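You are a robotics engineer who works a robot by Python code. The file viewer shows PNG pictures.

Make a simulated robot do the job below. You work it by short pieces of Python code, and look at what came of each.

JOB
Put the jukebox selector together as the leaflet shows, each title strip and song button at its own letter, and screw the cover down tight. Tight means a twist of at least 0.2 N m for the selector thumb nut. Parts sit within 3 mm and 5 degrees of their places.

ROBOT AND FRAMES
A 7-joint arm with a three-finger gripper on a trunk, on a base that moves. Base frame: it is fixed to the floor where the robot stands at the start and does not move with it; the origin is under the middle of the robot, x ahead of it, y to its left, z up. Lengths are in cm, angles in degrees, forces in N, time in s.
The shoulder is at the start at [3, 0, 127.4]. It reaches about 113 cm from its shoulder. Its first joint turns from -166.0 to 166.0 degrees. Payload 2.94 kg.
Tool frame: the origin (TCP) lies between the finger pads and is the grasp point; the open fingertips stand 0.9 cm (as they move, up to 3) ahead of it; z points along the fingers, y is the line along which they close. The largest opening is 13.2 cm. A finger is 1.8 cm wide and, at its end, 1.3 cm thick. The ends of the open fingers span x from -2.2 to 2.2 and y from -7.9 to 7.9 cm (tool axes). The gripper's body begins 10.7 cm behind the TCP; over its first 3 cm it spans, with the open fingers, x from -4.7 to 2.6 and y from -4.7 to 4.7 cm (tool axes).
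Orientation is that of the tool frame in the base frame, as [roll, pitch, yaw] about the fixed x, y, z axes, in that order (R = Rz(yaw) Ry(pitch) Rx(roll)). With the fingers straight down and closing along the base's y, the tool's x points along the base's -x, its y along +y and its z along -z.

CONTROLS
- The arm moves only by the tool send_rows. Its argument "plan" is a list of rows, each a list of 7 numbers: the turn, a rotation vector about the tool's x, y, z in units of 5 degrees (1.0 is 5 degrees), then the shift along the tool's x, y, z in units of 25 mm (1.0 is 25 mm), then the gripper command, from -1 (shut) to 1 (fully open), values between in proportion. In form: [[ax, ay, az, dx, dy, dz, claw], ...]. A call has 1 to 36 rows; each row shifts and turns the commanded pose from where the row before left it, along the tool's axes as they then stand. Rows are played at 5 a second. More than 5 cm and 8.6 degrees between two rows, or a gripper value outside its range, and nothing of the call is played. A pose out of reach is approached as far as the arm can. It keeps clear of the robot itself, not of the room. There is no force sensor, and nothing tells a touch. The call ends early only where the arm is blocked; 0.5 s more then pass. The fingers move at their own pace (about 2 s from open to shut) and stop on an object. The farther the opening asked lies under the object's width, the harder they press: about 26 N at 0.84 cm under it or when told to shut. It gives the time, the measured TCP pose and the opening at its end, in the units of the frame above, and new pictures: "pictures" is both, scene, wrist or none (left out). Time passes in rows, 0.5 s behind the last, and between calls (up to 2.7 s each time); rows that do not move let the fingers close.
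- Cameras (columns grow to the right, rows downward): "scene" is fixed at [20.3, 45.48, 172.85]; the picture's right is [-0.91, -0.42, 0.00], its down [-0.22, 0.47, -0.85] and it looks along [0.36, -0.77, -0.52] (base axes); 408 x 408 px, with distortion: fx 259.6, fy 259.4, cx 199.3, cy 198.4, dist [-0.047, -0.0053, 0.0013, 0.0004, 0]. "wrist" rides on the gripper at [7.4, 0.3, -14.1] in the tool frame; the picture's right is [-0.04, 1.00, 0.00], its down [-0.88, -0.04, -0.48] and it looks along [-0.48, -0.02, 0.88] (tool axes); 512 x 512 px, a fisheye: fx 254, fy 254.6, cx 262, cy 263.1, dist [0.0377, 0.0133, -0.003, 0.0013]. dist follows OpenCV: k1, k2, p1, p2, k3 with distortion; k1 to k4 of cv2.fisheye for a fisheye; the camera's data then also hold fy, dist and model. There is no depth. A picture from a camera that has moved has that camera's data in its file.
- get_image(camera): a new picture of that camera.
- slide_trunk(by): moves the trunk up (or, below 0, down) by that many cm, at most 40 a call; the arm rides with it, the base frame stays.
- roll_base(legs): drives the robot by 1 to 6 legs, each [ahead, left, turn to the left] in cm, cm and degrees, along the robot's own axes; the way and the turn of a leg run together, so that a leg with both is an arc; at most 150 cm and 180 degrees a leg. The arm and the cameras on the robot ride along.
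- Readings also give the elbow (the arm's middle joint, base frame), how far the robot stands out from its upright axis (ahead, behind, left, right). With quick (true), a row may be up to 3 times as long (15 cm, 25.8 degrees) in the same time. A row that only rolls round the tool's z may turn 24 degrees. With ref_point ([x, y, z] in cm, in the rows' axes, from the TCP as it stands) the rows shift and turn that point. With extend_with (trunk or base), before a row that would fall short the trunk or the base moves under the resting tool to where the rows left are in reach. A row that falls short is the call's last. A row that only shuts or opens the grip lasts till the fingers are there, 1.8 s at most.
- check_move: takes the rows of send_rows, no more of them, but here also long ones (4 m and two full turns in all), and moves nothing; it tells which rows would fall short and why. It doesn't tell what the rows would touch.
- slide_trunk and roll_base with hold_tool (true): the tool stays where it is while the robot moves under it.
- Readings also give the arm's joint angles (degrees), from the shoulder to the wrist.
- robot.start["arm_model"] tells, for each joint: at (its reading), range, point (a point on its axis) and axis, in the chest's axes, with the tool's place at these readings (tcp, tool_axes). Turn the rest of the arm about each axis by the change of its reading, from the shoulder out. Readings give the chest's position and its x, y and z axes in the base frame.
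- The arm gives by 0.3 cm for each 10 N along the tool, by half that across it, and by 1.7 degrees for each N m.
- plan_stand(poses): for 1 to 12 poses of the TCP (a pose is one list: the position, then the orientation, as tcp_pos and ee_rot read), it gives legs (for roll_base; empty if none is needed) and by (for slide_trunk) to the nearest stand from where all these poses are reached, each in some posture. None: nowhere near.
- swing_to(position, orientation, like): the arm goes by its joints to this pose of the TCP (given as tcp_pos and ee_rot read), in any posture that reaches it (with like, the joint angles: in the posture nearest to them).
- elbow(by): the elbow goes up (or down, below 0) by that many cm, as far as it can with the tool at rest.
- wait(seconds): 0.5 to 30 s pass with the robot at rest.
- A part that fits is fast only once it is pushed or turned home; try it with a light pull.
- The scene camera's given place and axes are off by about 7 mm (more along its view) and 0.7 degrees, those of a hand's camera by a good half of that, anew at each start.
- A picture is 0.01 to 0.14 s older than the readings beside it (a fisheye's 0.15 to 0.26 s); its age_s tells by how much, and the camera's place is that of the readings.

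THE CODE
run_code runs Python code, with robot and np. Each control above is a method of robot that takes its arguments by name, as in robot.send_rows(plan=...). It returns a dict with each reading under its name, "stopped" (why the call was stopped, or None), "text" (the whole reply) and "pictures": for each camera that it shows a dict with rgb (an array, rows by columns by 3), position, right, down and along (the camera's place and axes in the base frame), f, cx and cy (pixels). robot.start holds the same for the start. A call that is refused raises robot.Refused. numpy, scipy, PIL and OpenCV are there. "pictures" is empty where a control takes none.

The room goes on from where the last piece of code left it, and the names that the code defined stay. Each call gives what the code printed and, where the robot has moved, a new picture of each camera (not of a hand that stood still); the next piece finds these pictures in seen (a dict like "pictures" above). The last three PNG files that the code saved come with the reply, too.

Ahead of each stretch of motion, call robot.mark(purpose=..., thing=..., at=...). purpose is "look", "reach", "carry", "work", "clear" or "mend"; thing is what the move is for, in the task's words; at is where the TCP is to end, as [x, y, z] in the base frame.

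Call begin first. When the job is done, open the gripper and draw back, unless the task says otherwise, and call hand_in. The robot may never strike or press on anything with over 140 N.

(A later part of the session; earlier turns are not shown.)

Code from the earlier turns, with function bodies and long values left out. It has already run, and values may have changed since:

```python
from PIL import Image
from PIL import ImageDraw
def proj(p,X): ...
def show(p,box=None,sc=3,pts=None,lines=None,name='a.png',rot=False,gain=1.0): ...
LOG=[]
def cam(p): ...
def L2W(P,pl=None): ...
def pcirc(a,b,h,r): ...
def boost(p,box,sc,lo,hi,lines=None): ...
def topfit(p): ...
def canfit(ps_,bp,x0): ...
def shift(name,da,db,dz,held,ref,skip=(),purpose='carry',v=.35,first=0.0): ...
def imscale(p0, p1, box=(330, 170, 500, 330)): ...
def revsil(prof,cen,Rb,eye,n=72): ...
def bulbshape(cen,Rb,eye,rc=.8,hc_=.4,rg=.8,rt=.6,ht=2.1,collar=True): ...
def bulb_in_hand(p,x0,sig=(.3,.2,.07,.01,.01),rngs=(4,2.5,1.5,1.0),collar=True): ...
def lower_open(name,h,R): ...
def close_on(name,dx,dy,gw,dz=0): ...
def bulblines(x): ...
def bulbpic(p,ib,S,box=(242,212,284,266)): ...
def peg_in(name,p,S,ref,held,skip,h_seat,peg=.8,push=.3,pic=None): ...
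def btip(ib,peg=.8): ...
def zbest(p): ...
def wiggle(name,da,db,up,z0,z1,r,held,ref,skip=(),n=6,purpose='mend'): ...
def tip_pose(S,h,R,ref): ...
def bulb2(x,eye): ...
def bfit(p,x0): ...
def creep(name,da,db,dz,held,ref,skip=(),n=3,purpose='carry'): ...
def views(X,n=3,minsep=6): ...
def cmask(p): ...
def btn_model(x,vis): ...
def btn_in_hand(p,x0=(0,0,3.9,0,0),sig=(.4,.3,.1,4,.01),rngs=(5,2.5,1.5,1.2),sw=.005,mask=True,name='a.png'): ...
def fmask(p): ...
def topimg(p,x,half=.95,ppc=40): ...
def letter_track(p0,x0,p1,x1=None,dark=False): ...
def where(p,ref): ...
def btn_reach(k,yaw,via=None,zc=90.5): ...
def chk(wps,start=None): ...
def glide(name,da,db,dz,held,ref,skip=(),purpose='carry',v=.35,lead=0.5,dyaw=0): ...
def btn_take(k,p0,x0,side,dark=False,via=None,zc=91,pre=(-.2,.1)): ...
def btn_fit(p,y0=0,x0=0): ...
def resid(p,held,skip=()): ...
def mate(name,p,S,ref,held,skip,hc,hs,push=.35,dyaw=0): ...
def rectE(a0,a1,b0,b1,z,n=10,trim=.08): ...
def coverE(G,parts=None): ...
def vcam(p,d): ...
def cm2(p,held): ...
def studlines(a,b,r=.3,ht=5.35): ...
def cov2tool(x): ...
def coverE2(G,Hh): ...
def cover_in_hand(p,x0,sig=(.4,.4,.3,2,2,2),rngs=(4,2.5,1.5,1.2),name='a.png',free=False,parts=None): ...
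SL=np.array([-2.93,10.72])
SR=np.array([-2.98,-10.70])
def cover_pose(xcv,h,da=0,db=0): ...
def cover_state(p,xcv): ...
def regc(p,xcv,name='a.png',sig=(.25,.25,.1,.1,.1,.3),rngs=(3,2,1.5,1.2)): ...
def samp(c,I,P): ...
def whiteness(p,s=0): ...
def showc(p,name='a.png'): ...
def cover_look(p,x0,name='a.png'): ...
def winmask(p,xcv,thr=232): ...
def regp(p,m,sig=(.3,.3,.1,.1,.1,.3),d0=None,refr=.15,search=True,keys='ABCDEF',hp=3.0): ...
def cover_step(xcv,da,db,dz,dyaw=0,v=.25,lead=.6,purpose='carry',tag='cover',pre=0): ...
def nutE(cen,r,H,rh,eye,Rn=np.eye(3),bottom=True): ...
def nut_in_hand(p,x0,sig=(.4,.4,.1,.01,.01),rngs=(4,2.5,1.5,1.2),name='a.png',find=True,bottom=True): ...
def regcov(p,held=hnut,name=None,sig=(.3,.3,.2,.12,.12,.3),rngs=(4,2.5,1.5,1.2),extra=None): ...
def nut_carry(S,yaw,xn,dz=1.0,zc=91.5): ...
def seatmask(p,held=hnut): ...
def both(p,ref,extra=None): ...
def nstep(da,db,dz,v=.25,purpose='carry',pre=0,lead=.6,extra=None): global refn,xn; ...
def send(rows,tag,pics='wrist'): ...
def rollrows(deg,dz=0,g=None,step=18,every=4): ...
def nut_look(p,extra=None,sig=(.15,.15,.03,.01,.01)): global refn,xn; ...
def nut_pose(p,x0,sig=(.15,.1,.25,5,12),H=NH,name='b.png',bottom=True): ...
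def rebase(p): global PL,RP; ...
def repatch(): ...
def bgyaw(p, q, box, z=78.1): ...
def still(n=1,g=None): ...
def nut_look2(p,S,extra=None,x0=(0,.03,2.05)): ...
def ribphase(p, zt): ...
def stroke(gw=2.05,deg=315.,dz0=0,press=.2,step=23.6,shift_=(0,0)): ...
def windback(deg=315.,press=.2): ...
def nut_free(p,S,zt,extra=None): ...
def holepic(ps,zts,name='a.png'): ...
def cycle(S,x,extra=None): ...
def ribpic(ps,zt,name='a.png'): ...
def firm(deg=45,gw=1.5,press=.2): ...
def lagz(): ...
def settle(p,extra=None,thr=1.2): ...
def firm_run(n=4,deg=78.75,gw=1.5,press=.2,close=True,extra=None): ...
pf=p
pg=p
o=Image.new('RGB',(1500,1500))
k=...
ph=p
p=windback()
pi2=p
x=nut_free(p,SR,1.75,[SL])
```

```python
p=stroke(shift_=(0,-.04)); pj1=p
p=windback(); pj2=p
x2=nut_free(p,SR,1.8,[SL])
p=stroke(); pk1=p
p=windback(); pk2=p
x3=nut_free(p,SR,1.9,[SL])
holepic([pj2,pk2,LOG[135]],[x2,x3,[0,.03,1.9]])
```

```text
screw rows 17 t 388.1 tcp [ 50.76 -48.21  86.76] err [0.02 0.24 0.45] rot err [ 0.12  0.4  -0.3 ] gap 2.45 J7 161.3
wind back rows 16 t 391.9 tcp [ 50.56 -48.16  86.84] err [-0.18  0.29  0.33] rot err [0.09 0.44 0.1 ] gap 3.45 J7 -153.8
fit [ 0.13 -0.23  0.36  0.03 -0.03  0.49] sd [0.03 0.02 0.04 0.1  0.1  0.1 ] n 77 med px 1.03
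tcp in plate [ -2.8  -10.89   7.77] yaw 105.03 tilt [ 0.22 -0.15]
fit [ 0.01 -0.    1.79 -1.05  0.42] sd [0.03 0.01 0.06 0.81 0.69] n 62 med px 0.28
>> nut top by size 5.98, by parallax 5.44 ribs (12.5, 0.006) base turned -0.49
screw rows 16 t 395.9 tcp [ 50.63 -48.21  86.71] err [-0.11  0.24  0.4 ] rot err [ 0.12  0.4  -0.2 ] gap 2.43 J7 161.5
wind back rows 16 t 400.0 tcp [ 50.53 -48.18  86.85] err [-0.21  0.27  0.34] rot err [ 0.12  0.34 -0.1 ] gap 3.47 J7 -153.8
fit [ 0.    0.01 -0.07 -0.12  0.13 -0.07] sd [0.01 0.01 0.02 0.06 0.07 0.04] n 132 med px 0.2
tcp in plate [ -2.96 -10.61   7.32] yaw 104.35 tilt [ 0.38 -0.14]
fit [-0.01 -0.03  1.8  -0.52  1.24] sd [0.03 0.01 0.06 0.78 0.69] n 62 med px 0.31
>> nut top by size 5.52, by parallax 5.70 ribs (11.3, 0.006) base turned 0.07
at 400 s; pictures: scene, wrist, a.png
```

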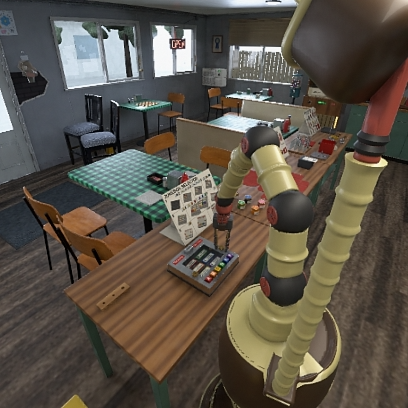

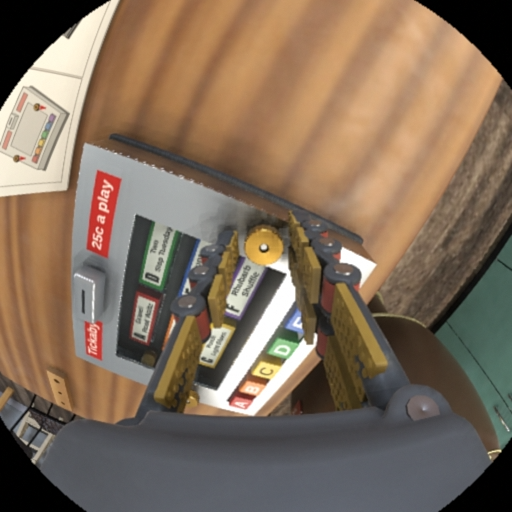

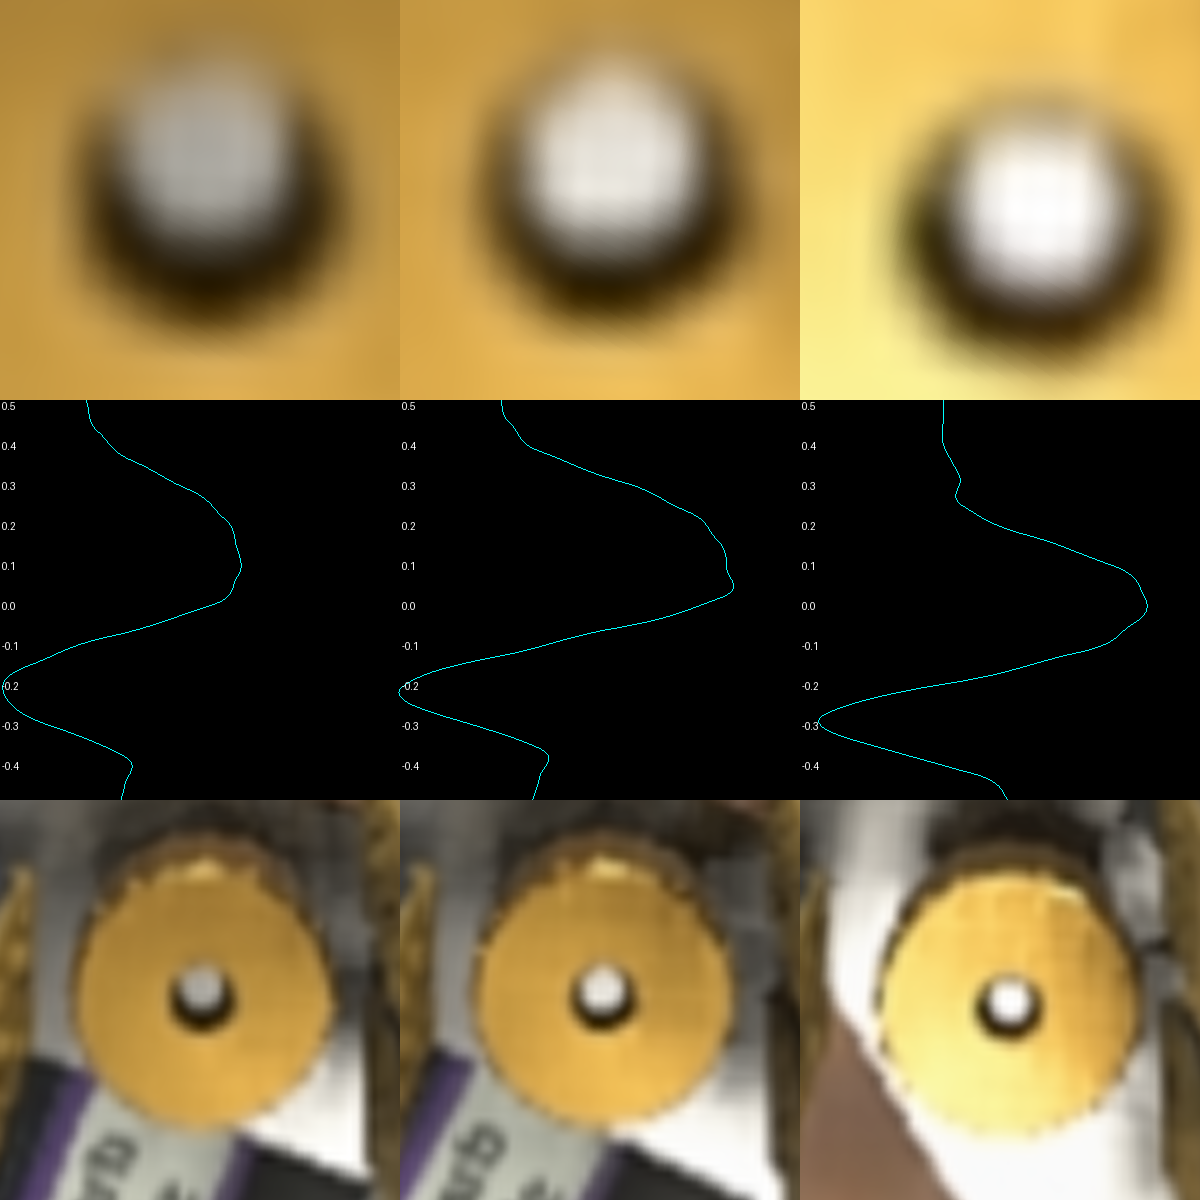

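```python
out=firm_run(n=2,deg=157.5,extra=[SL])
xs=[nut_pose(q_,[0,.03,1.75,0,0],sig=(.3,.3,.3,1,1),H=.95) for q_ in out]
holepic(out+[LOG[143]],xs+[[0,.03,1.8]])
```

```text
tighten rows 12 t 403.2 tcp [ 50.53 -48.24  86.76] err [-0.21  0.21  0.45] rot err [-0.16  0.38 -0.2 ] gap 2.44 J7 4.1
fit [ 0.26 -0.01 -0.09  0.23  0.05  0.33] sd [0.01 0.01 0.02 0.07 0.06 0.04] n 96 med px 0.15
tcp in plate [ -2.93 -10.73   7.3 ] yaw -52.87 tilt [-0.31  0.32]
>> lag -0.20 seen 0.33
tighten rows 10 t 405.3 tcp [ 50.64 -48.12  86.76] err [-0.1   0.33  0.45] rot err [ 0.5   0.06 -0.  ] gap 2.44 J7 160.4
fit [ 0.06 -0.08 -0.03 -0.16 -0.03  1.32] sd [0.01 0.01 0.02 0.05 0.06 0.04] n 135 med px 0.16
tcp in plate [ -2.94 -10.62   7.26] yaw 150.82 tilt [-0.25 -0.31]
fit [ 0.07 -0.08 -0.04 -0.19 -0.04 -0.26] sd [0.01 0.01 0.02 0.05 0.06 0.04] n 136 med px 0.19
tcp in plate [ -2.94 -10.62   7.25] yaw 149.22 tilt [-0.23 -0.25]
  after rest: lag -0.00
>> lag -0.00 seen -0.26
fit [-0.07  0.05  1.95 -0.63  0.37] sd [0.03 0.01 0.07 0.8  0.66] n 49 med px 0.19
fit [-0.08  0.04  1.91  0.11  1.17] sd [0.03 0.01 0.07 0.8  0.63] n 49 med px 0.25
at 406 s; pictures: scene, wrist, a.png
```

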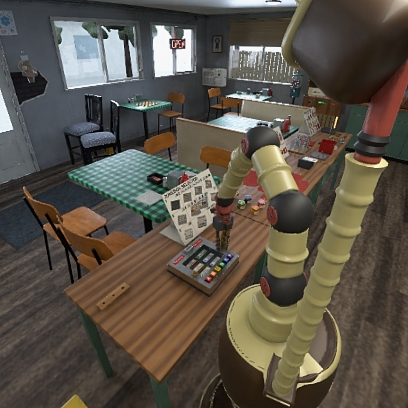

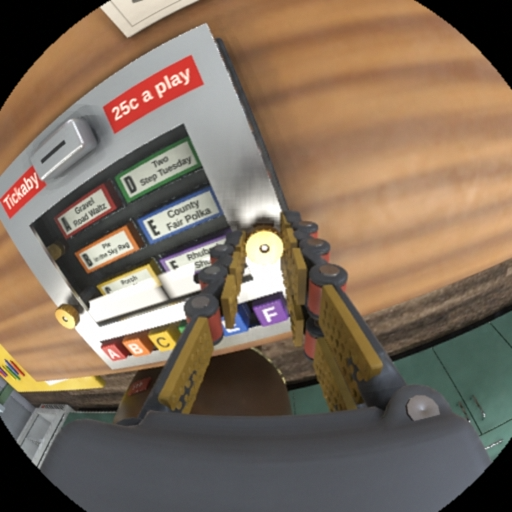

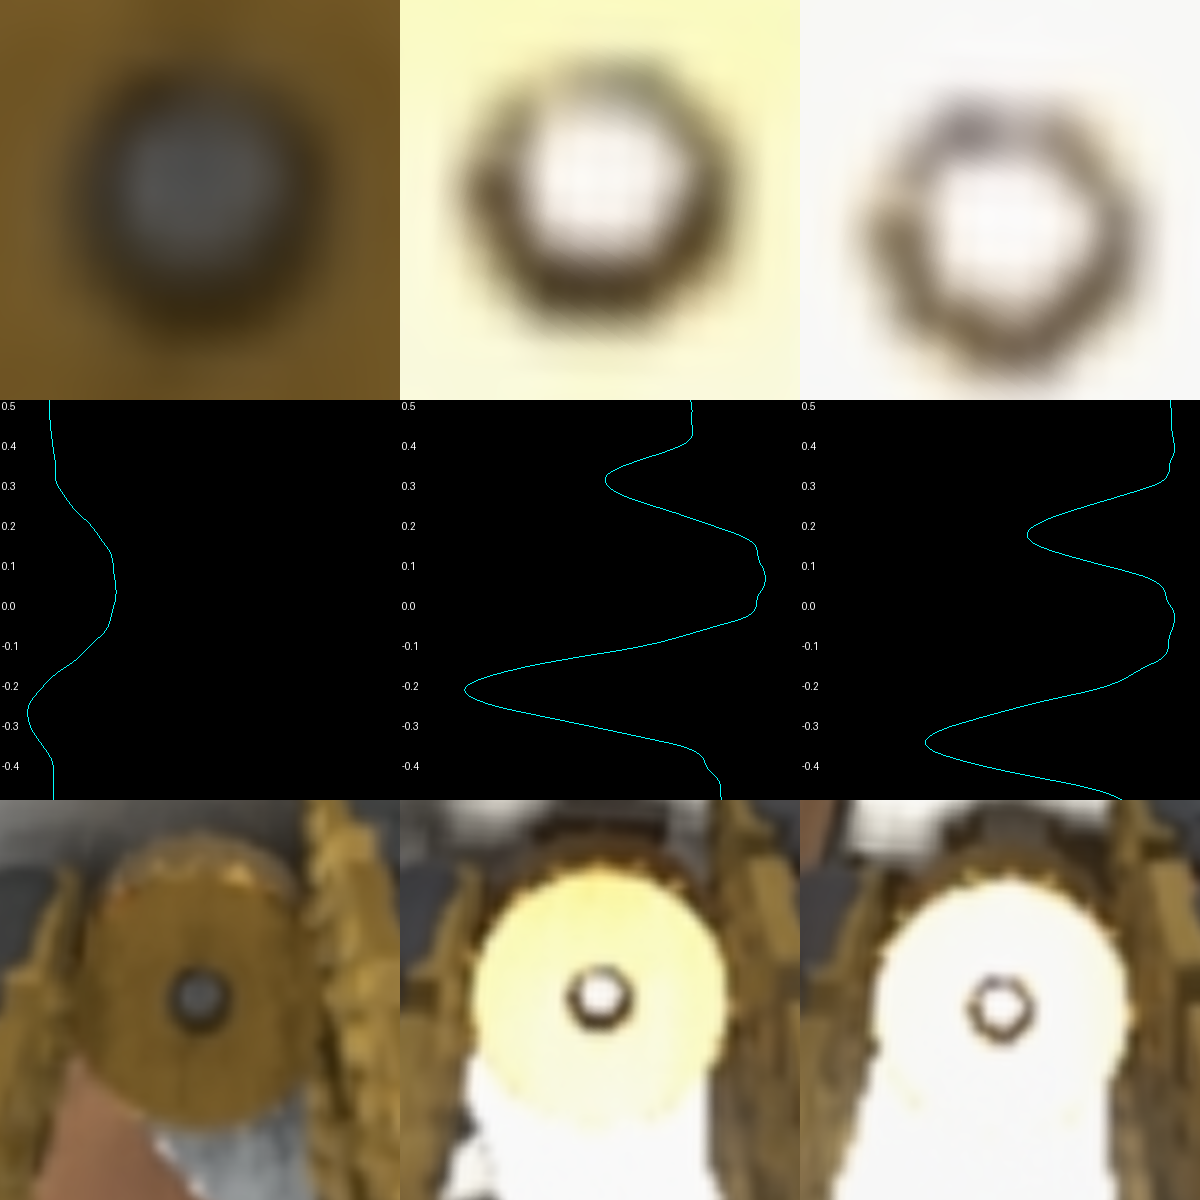

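```python
ribpic([pk2,out[0],out[1],pk1],1.85)
```

```text
ribs [(1.7, 10.0), (16.7, 10.1), (17.8, 11.9), (8.9, 10.9)]
at 406 s; pictures: a.png
```

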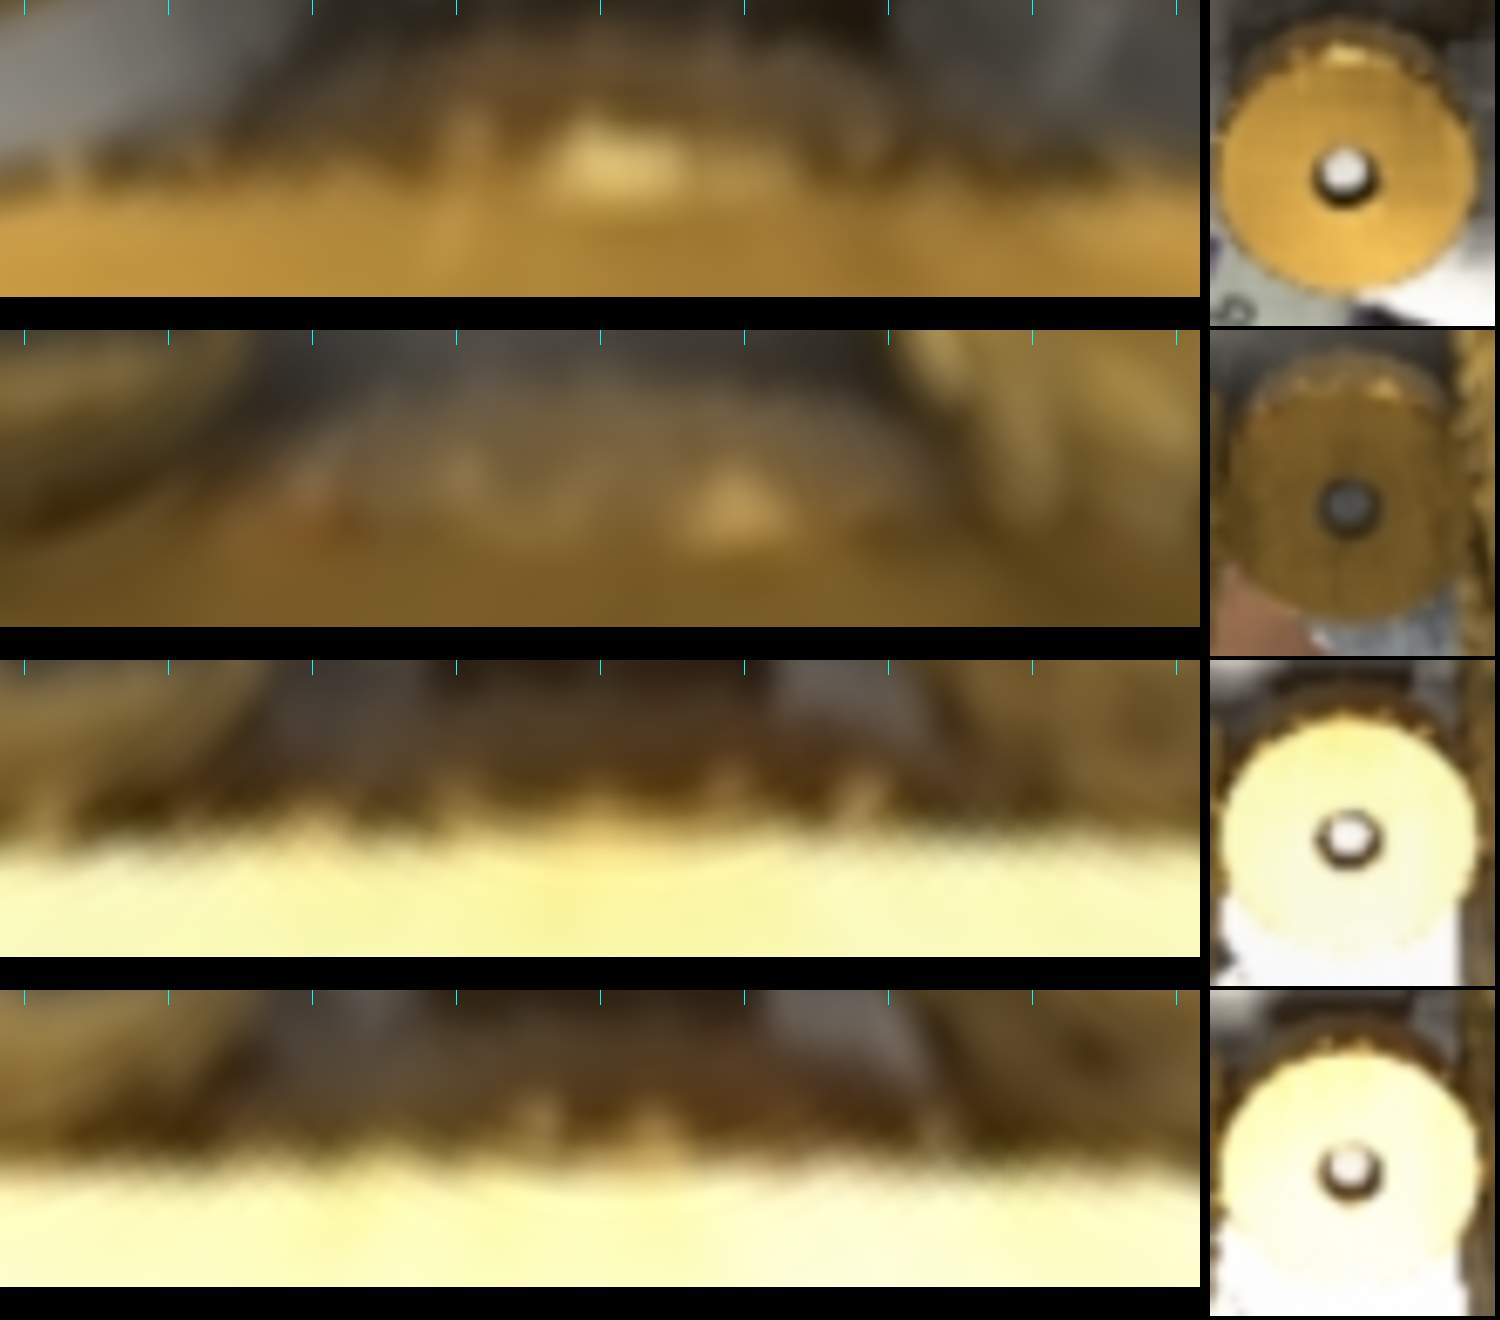

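```python
p=windback(deg=225); pl1=p
out2=firm_run(n=2,deg=112.5,extra=[SL])
ribpic([out[1],pl1,out2[0],out2[-1]],1.85)
xs=[nut_pose(q_,[0,.03,1.85,0,0],sig=(.3,.3,.3,1,1),H=.95) for q_ in (out[1],out2[-1],LOG[143])]
holepic([out[1],out2[-1],LOG[143]],xs,'b.png')
```

```text
wind back rows 13 t 409.3 tcp [ 50.59 -47.95  86.78] err [-0.15  0.5   0.27] rot err [0.19 0.05 0.2 ] gap 3.54 J7 -64.2
tighten rows 10 t 412.1 tcp [ 50.46 -48.27  86.82] err [-0.28  0.18  0.51] rot err [0.04 0.3  0.  ] gap 2.48 J7 48.7
fit [ 0.07 -0.15  0.01  0.12 -0.09  0.13] sd [0.01 0.01 0.01 0.07 0.07 0.04] n 101 med px 0.15
tcp in plate [ -2.95 -10.81   7.33] yaw -97.95 tilt [-0.46  0.19]
>> lag 0.00 seen 0.13
tighten rows 8 t 413.9 tcp [ 50.61 -48.32  86.7 ] err [-0.13  0.13  0.39] rot err [-0.12  0.19  0.  ] gap 2.42 J7 161.0
fit [ 0.03 -0.   -0.05 -0.13 -0.06  0.08] sd [0.01 0.01 0.02 0.05 0.06 0.04] n 135 med px 0.19
tcp in plate [ -2.87 -10.7    7.24] yaw 149.68 tilt [ 0.23 -0.06]
>> lag 0.00 seen 0.08
ribs [(17.8, 11.9), (2.5, 5.3), (4.1, 2.6), (6.5, 3.1)]
fit [-0.08  0.04  1.92  0.11  1.16] sd [0.03 0.01 0.07 0.8  0.63] n 49 med px 0.25
fit [-0.17 -0.03  1.92 -0.16  1.57] sd [0.03 0.01 0.07 0.8  0.62] n 49 med px 0.26
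fit [-0.12  0.04  1.83  0.37  0.58] sd [0.04 0.01 0.1  0.88 0.71] n 42 med px 0.28
at 414 s; pictures: scene, wrist, a.png, b.png
```

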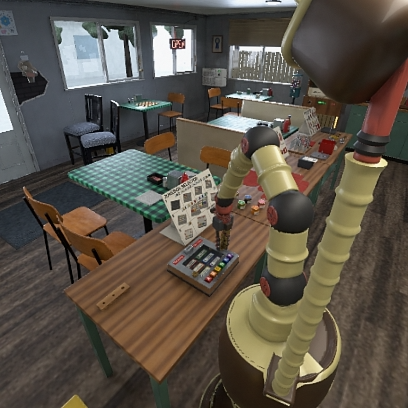

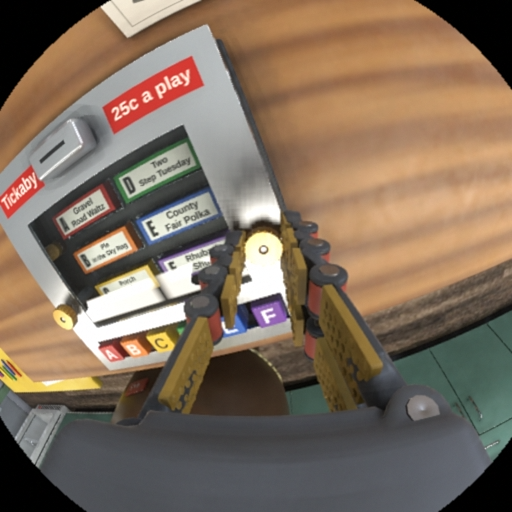

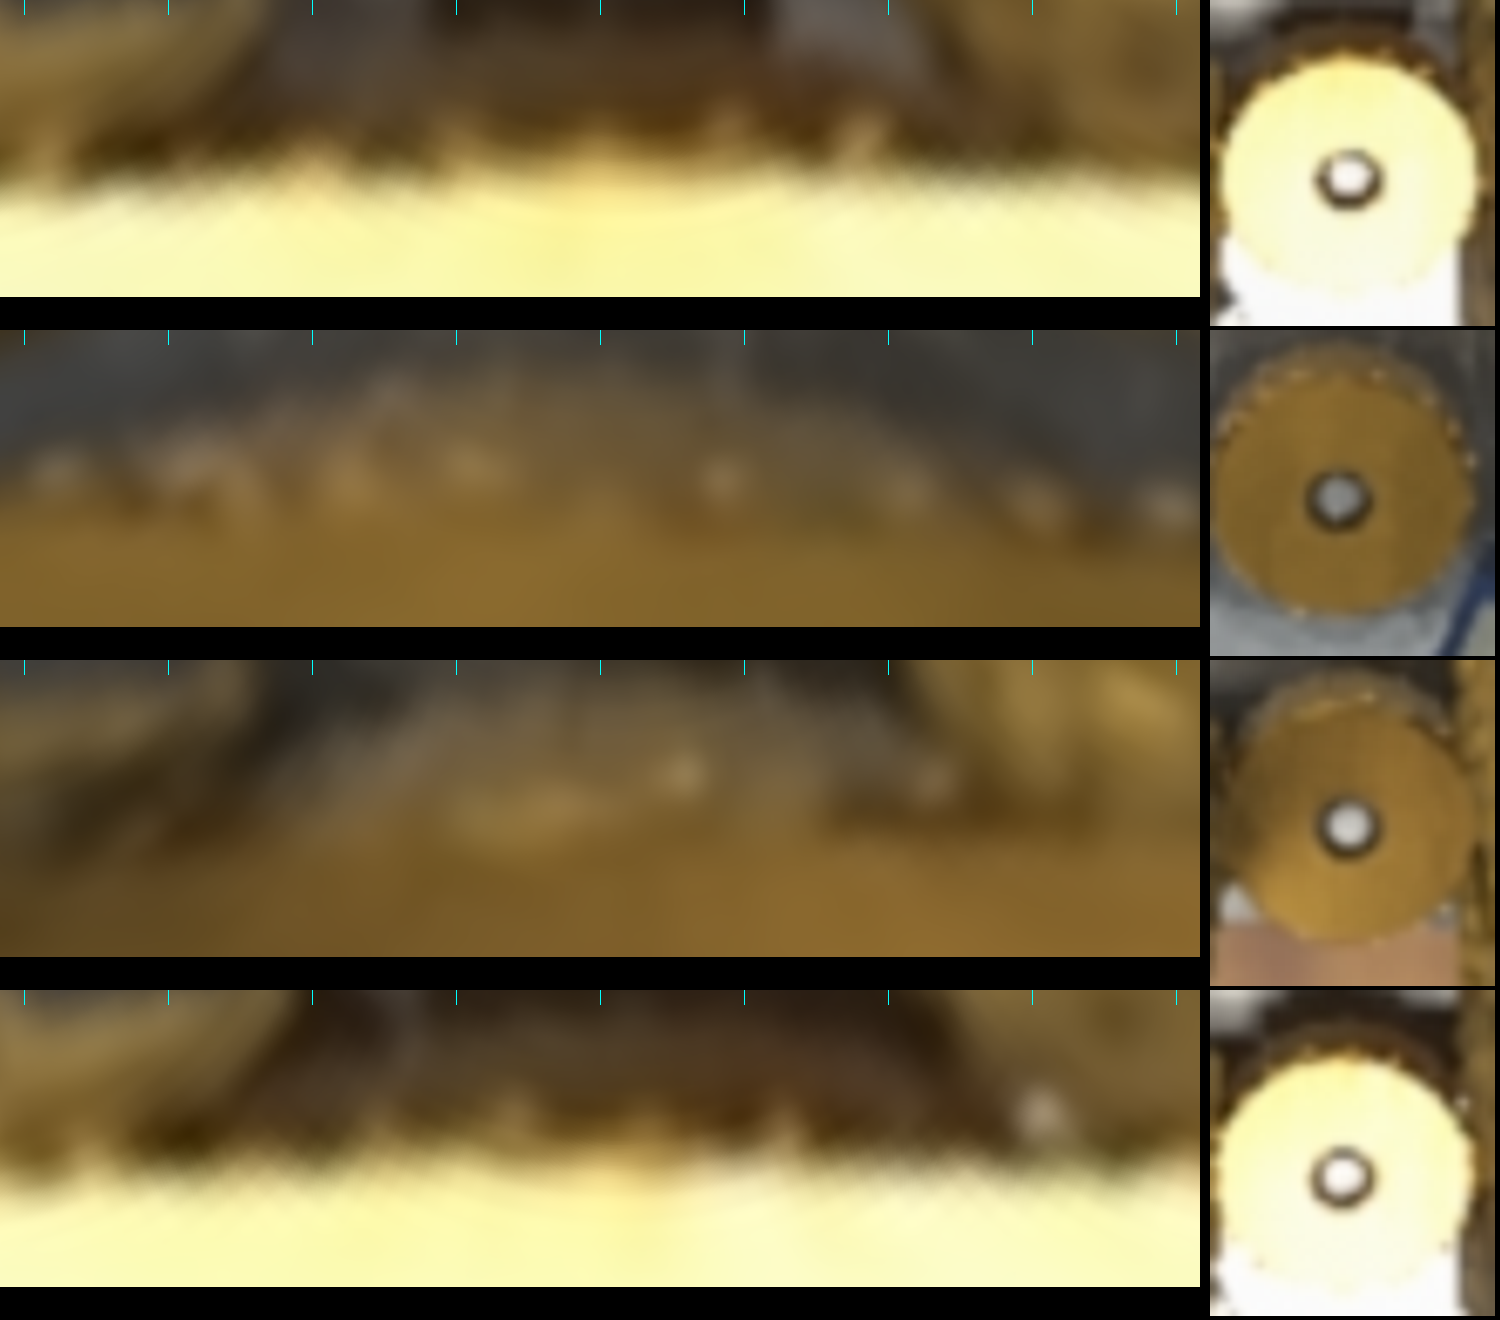

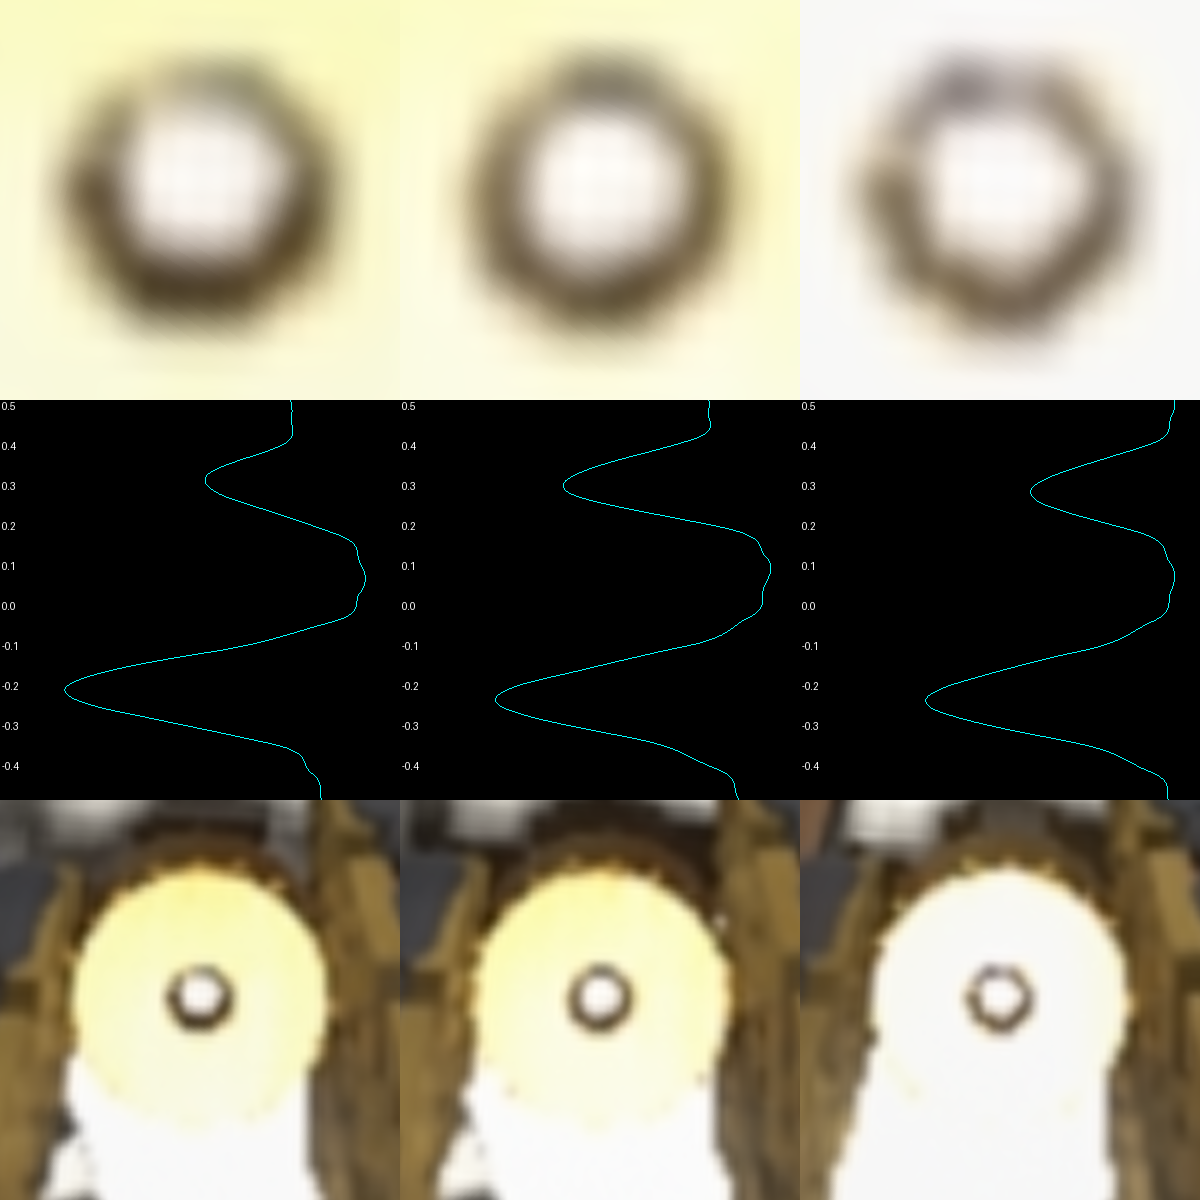

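```python
pm=firm(); regcov(pm,sig=(.3,.3,.2,.12,.12,1.5),extra=[SL])
ribpic([out[1],out2[-1],pm],1.88)
xs=[nut_pose(q_,[0,.03,1.85,0,0],sig=(.3,.3,.3,1,1),H=.95) for q_ in (out2[-1],pm,LOG[143])]
holepic([out2[-1],pm,LOG[143]],xs,'b.png')
```

```text
tighten rows 12 t 418.1 tcp [ 50.55 -48.36  86.76] err [-0.19  0.09  0.45] rot err [-0.16  0.32  0.  ] gap 2.42 J7 161.4
after rest: lag -0.2 gap 2.42
fit [ 0.04 -0.05 -0.06 -0.24 -0.   -0.07] sd [0.01 0.01 0.02 0.05 0.06 0.04] n 139 med px 0.21
tcp in plate [ -2.94 -10.68   7.28] yaw 149.23 tilt [ 0.39 -0.12]
fit [ 0.04 -0.05 -0.06 -0.23  0.   -0.07] sd [0.01 0.01 0.02 0.05 0.06 0.04] n 132 med px 0.2
tcp in plate [ -2.94 -10.68   7.28] yaw 149.22 tilt [ 0.38 -0.13]
ribs [(17.8, 12.0), (6.6, 3.2), (11.6, 5.8)]
fit [-0.17 -0.03  1.92 -0.16  1.57] sd [0.03 0.01 0.07 0.8  0.62] n 49 med px 0.26
fit [-0.1  -0.03  1.96 -0.66  1.03] sd [0.03 0.01 0.07 0.79 0.61] n 49 med px 0.19
fit [-0.12  0.04  1.83  0.37  0.58] sd [0.04 0.01 0.1  0.88 0.71] n 42 med px 0.28
at 419 s; pictures: scene, wrist, a.png, b.png
```

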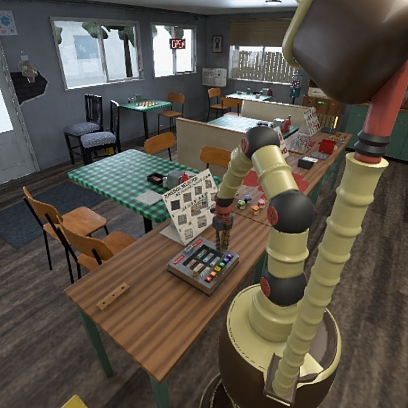

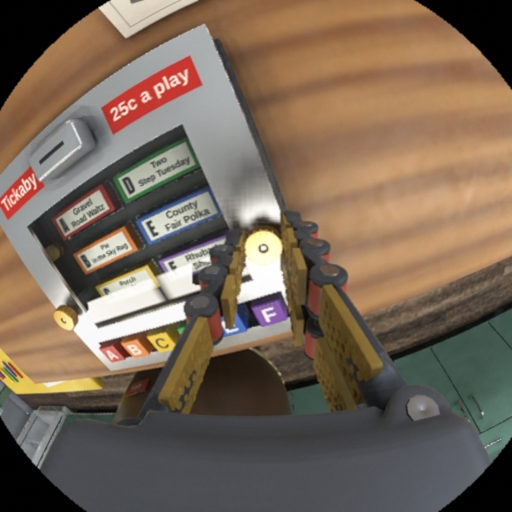

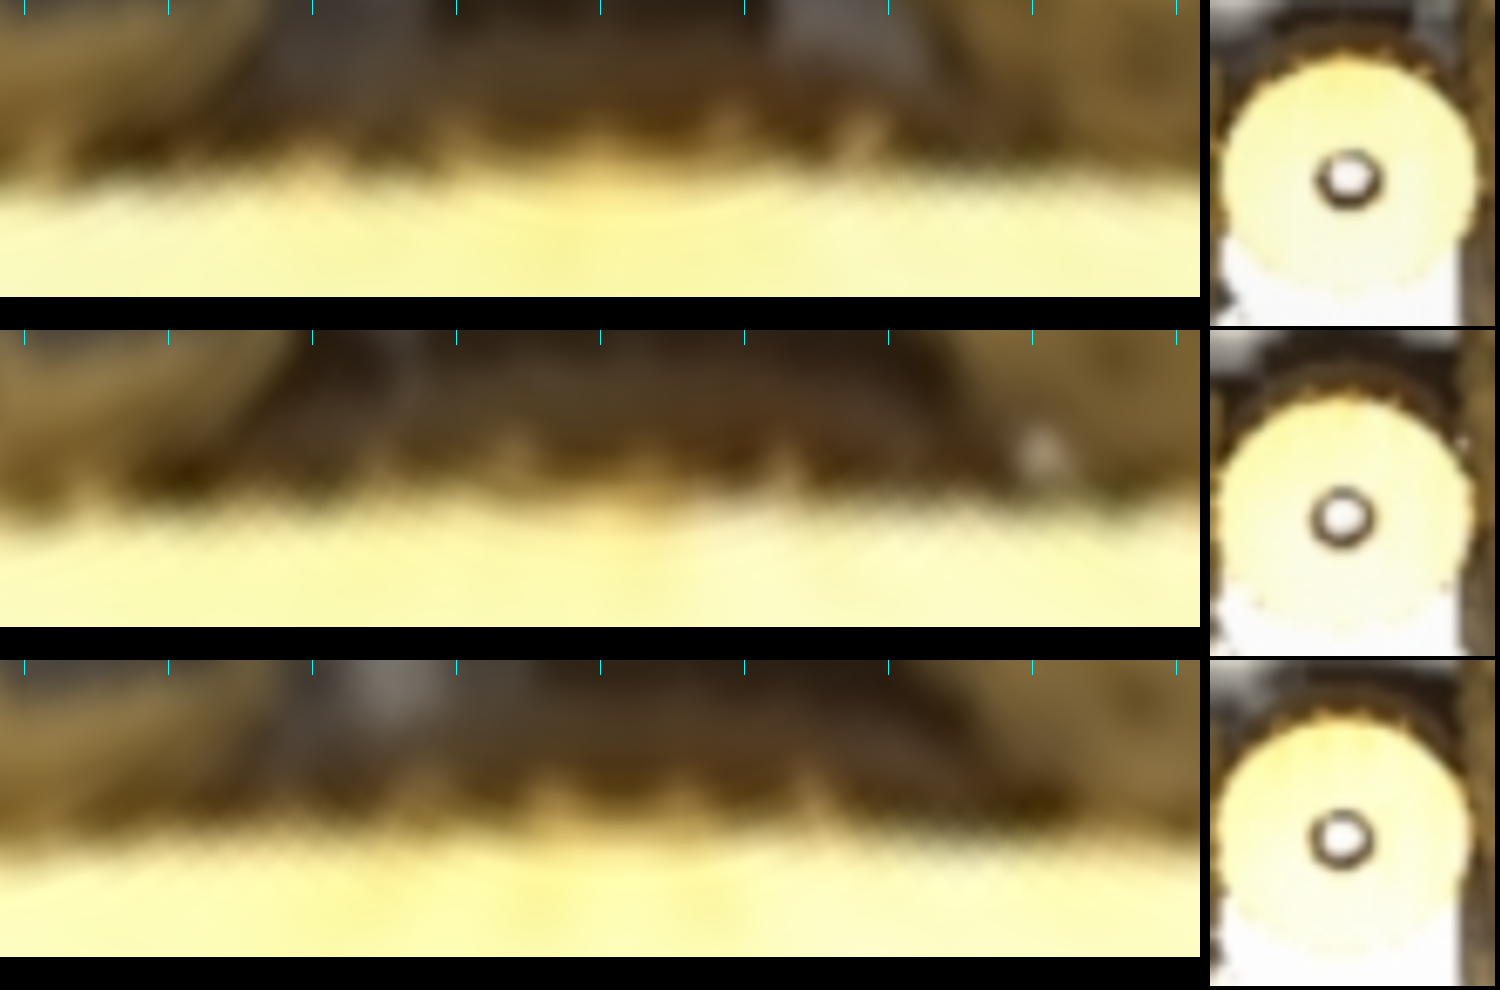

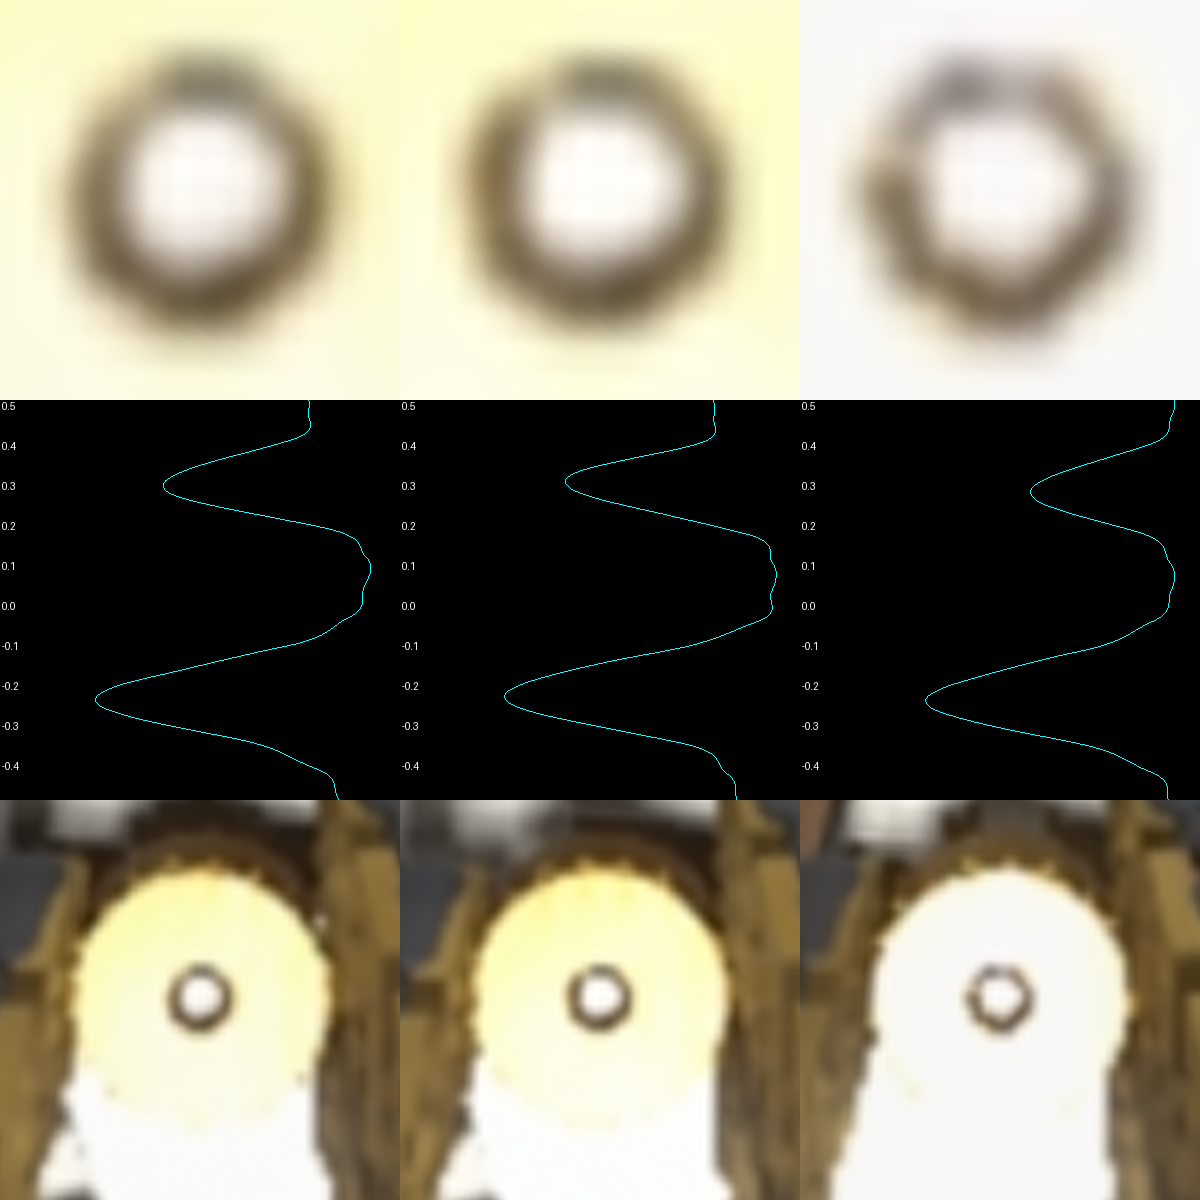

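```python
pn=firm(deg=48); regcov(pn,sig=(.3,.3,.2,.12,.12,1.5),extra=[SL])
ribpic([out2[-1],pm,pn],1.88)
xs=[nut_pose(q_,[0,.03,1.85,0,0],sig=(.3,.3,.3,1,1),H=.95) for q_ in (pm,pn,LOG[143])]
holepic([pm,pn,LOG[143]],xs,'b.png')
```

```text
tighten rows 13 t 423.0 tcp [ 50.73 -48.3   86.9 ] err [-0.01  0.15  0.59] rot err [0.05 0.09 0.8 ] gap 2.41 J7 160.1
after rest: lag 0.3 gap 2.41
fit [ 0.   -0.07 -0.09 -0.15  0.   -0.04] sd [0.01 0.01 0.02 0.05 0.06 0.04] n 141 med px 0.2
tcp in plate [ -2.86 -10.72   7.36] yaw 149.86 tilt [ 0.09 -0.11]
fit [ 0.01 -0.07 -0.09 -0.14  0.01 -0.04] sd [0.01 0.01 0.02 0.05 0.06 0.04] n 134 med px 0.19
tcp in plate [ -2.86 -10.72   7.36] yaw 149.85 tilt [ 0.08 -0.12]
ribs [(6.6, 3.2), (11.6, 5.8), (5.2, 4.4)]
fit [-0.1  -0.03  1.96 -0.66  1.03] sd [0.03 0.01 0.07 0.79 0.61] n 49 med px 0.19
fit [-0.2  -0.04  2.06 -0.12  1.19] sd [0.03 0.01 0.07 0.79 0.62] n 49 med px 0.22
fit [-0.12  0.04  1.83  0.37  0.58] sd [0.04 0.01 0.1  0.88 0.71] n 42 med px 0.28
at 424 s; pictures: scene, wrist, a.png, b.png
```

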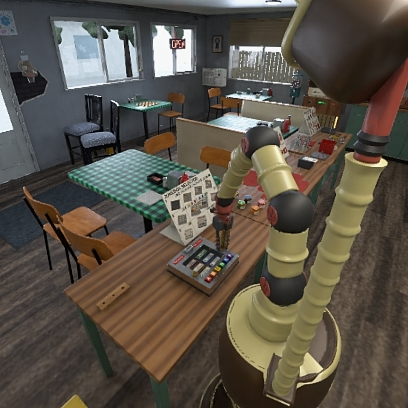

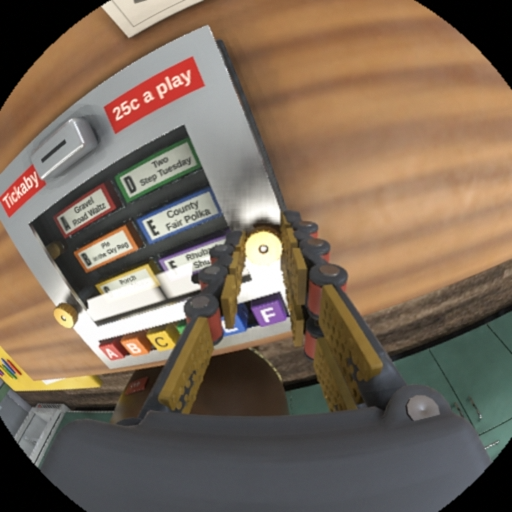

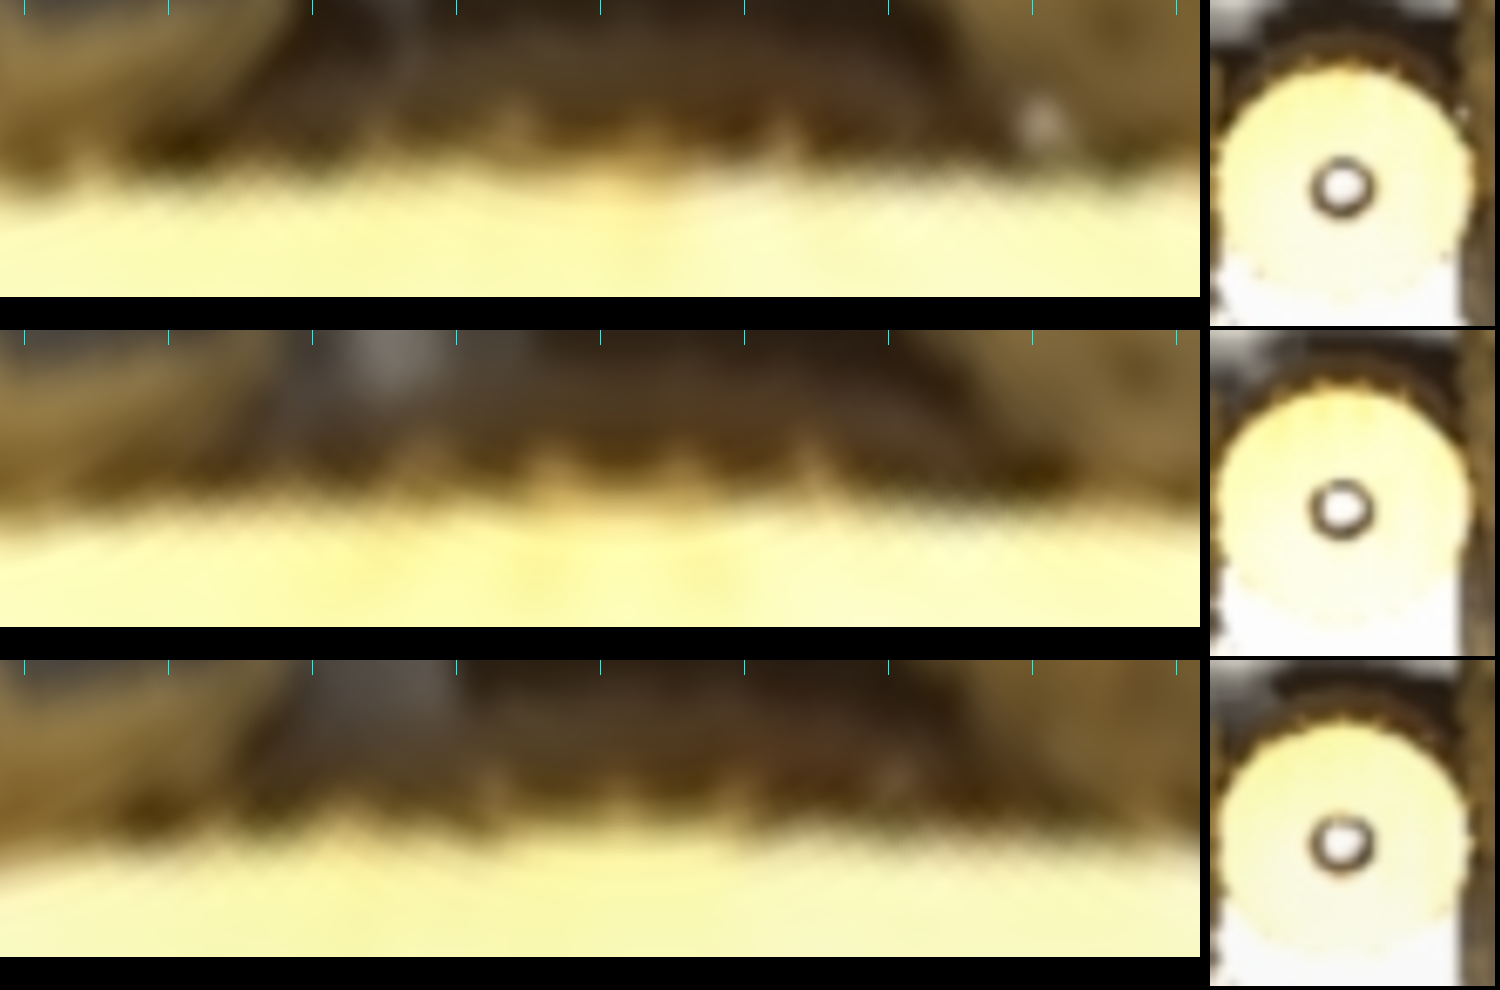

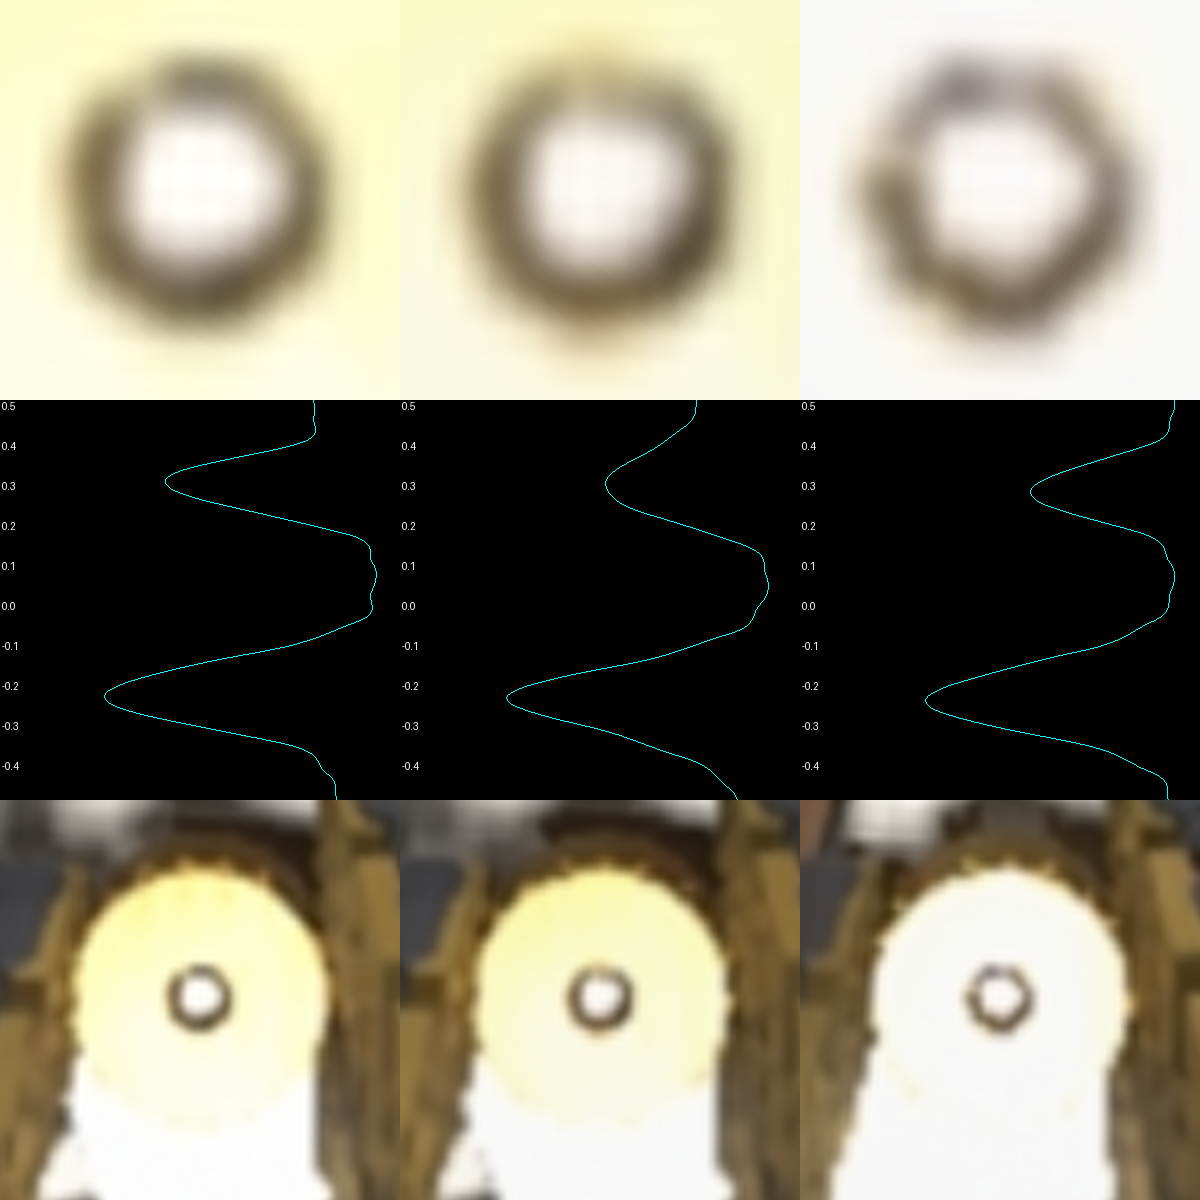

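```python
po=firm(deg=66); regcov(po,sig=(.3,.3,.2,.12,.12,1.5),extra=[SL])
ribpic([pm,pn,po],1.92)
xs=[nut_pose(q_,[0,.03,1.9,0,0],sig=(.3,.3,.3,1,1),H=.95) for q_ in (pn,po,LOG[143])]
holepic([pn,po,LOG[143]],xs,'b.png')
```

```text
tighten rows 16 t 428.8 tcp [ 50.63 -48.25  86.63] err [-0.11  0.2   0.32] rot err [0.14 0.04 0.2 ] gap 2.41 J7 160.8
after rest: lag -0.1 gap 2.41
fit [ 0.01  0.04 -0.02 -0.24  0.02 -0.19] sd [0.01 0.01 0.02 0.05 0.06 0.04] n 142 med px 0.19
tcp in plate [ -2.86 -10.71   7.17] yaw 149.32 tilt [0.12 0.02]
fit [ 0.01  0.04 -0.02 -0.24  0.02 -0.19] sd [0.01 0.01 0.02 0.05 0.06 0.04] n 137 med px 0.19
tcp in plate [ -2.86 -10.71   7.17] yaw 149.32 tilt [0.12 0.02]
ribs [(11.6, 6.0), (5.1, 4.4), (3.1, 8.6)]
fit [-0.2  -0.04  2.07 -0.11  1.19] sd [0.03 0.01 0.07 0.79 0.62] n 49 med px 0.21
fit [-0.18 -0.02  1.84 -0.24  1.16] sd [0.03 0.01 0.07 0.8  0.64] n 48 med px 0.23
fit [-0.12  0.04  1.84  0.37  0.57] sd [0.04 0.01 0.1  0.88 0.71] n 42 med px 0.28
at 429 s; pictures: scene, wrist, a.png, b.png
```

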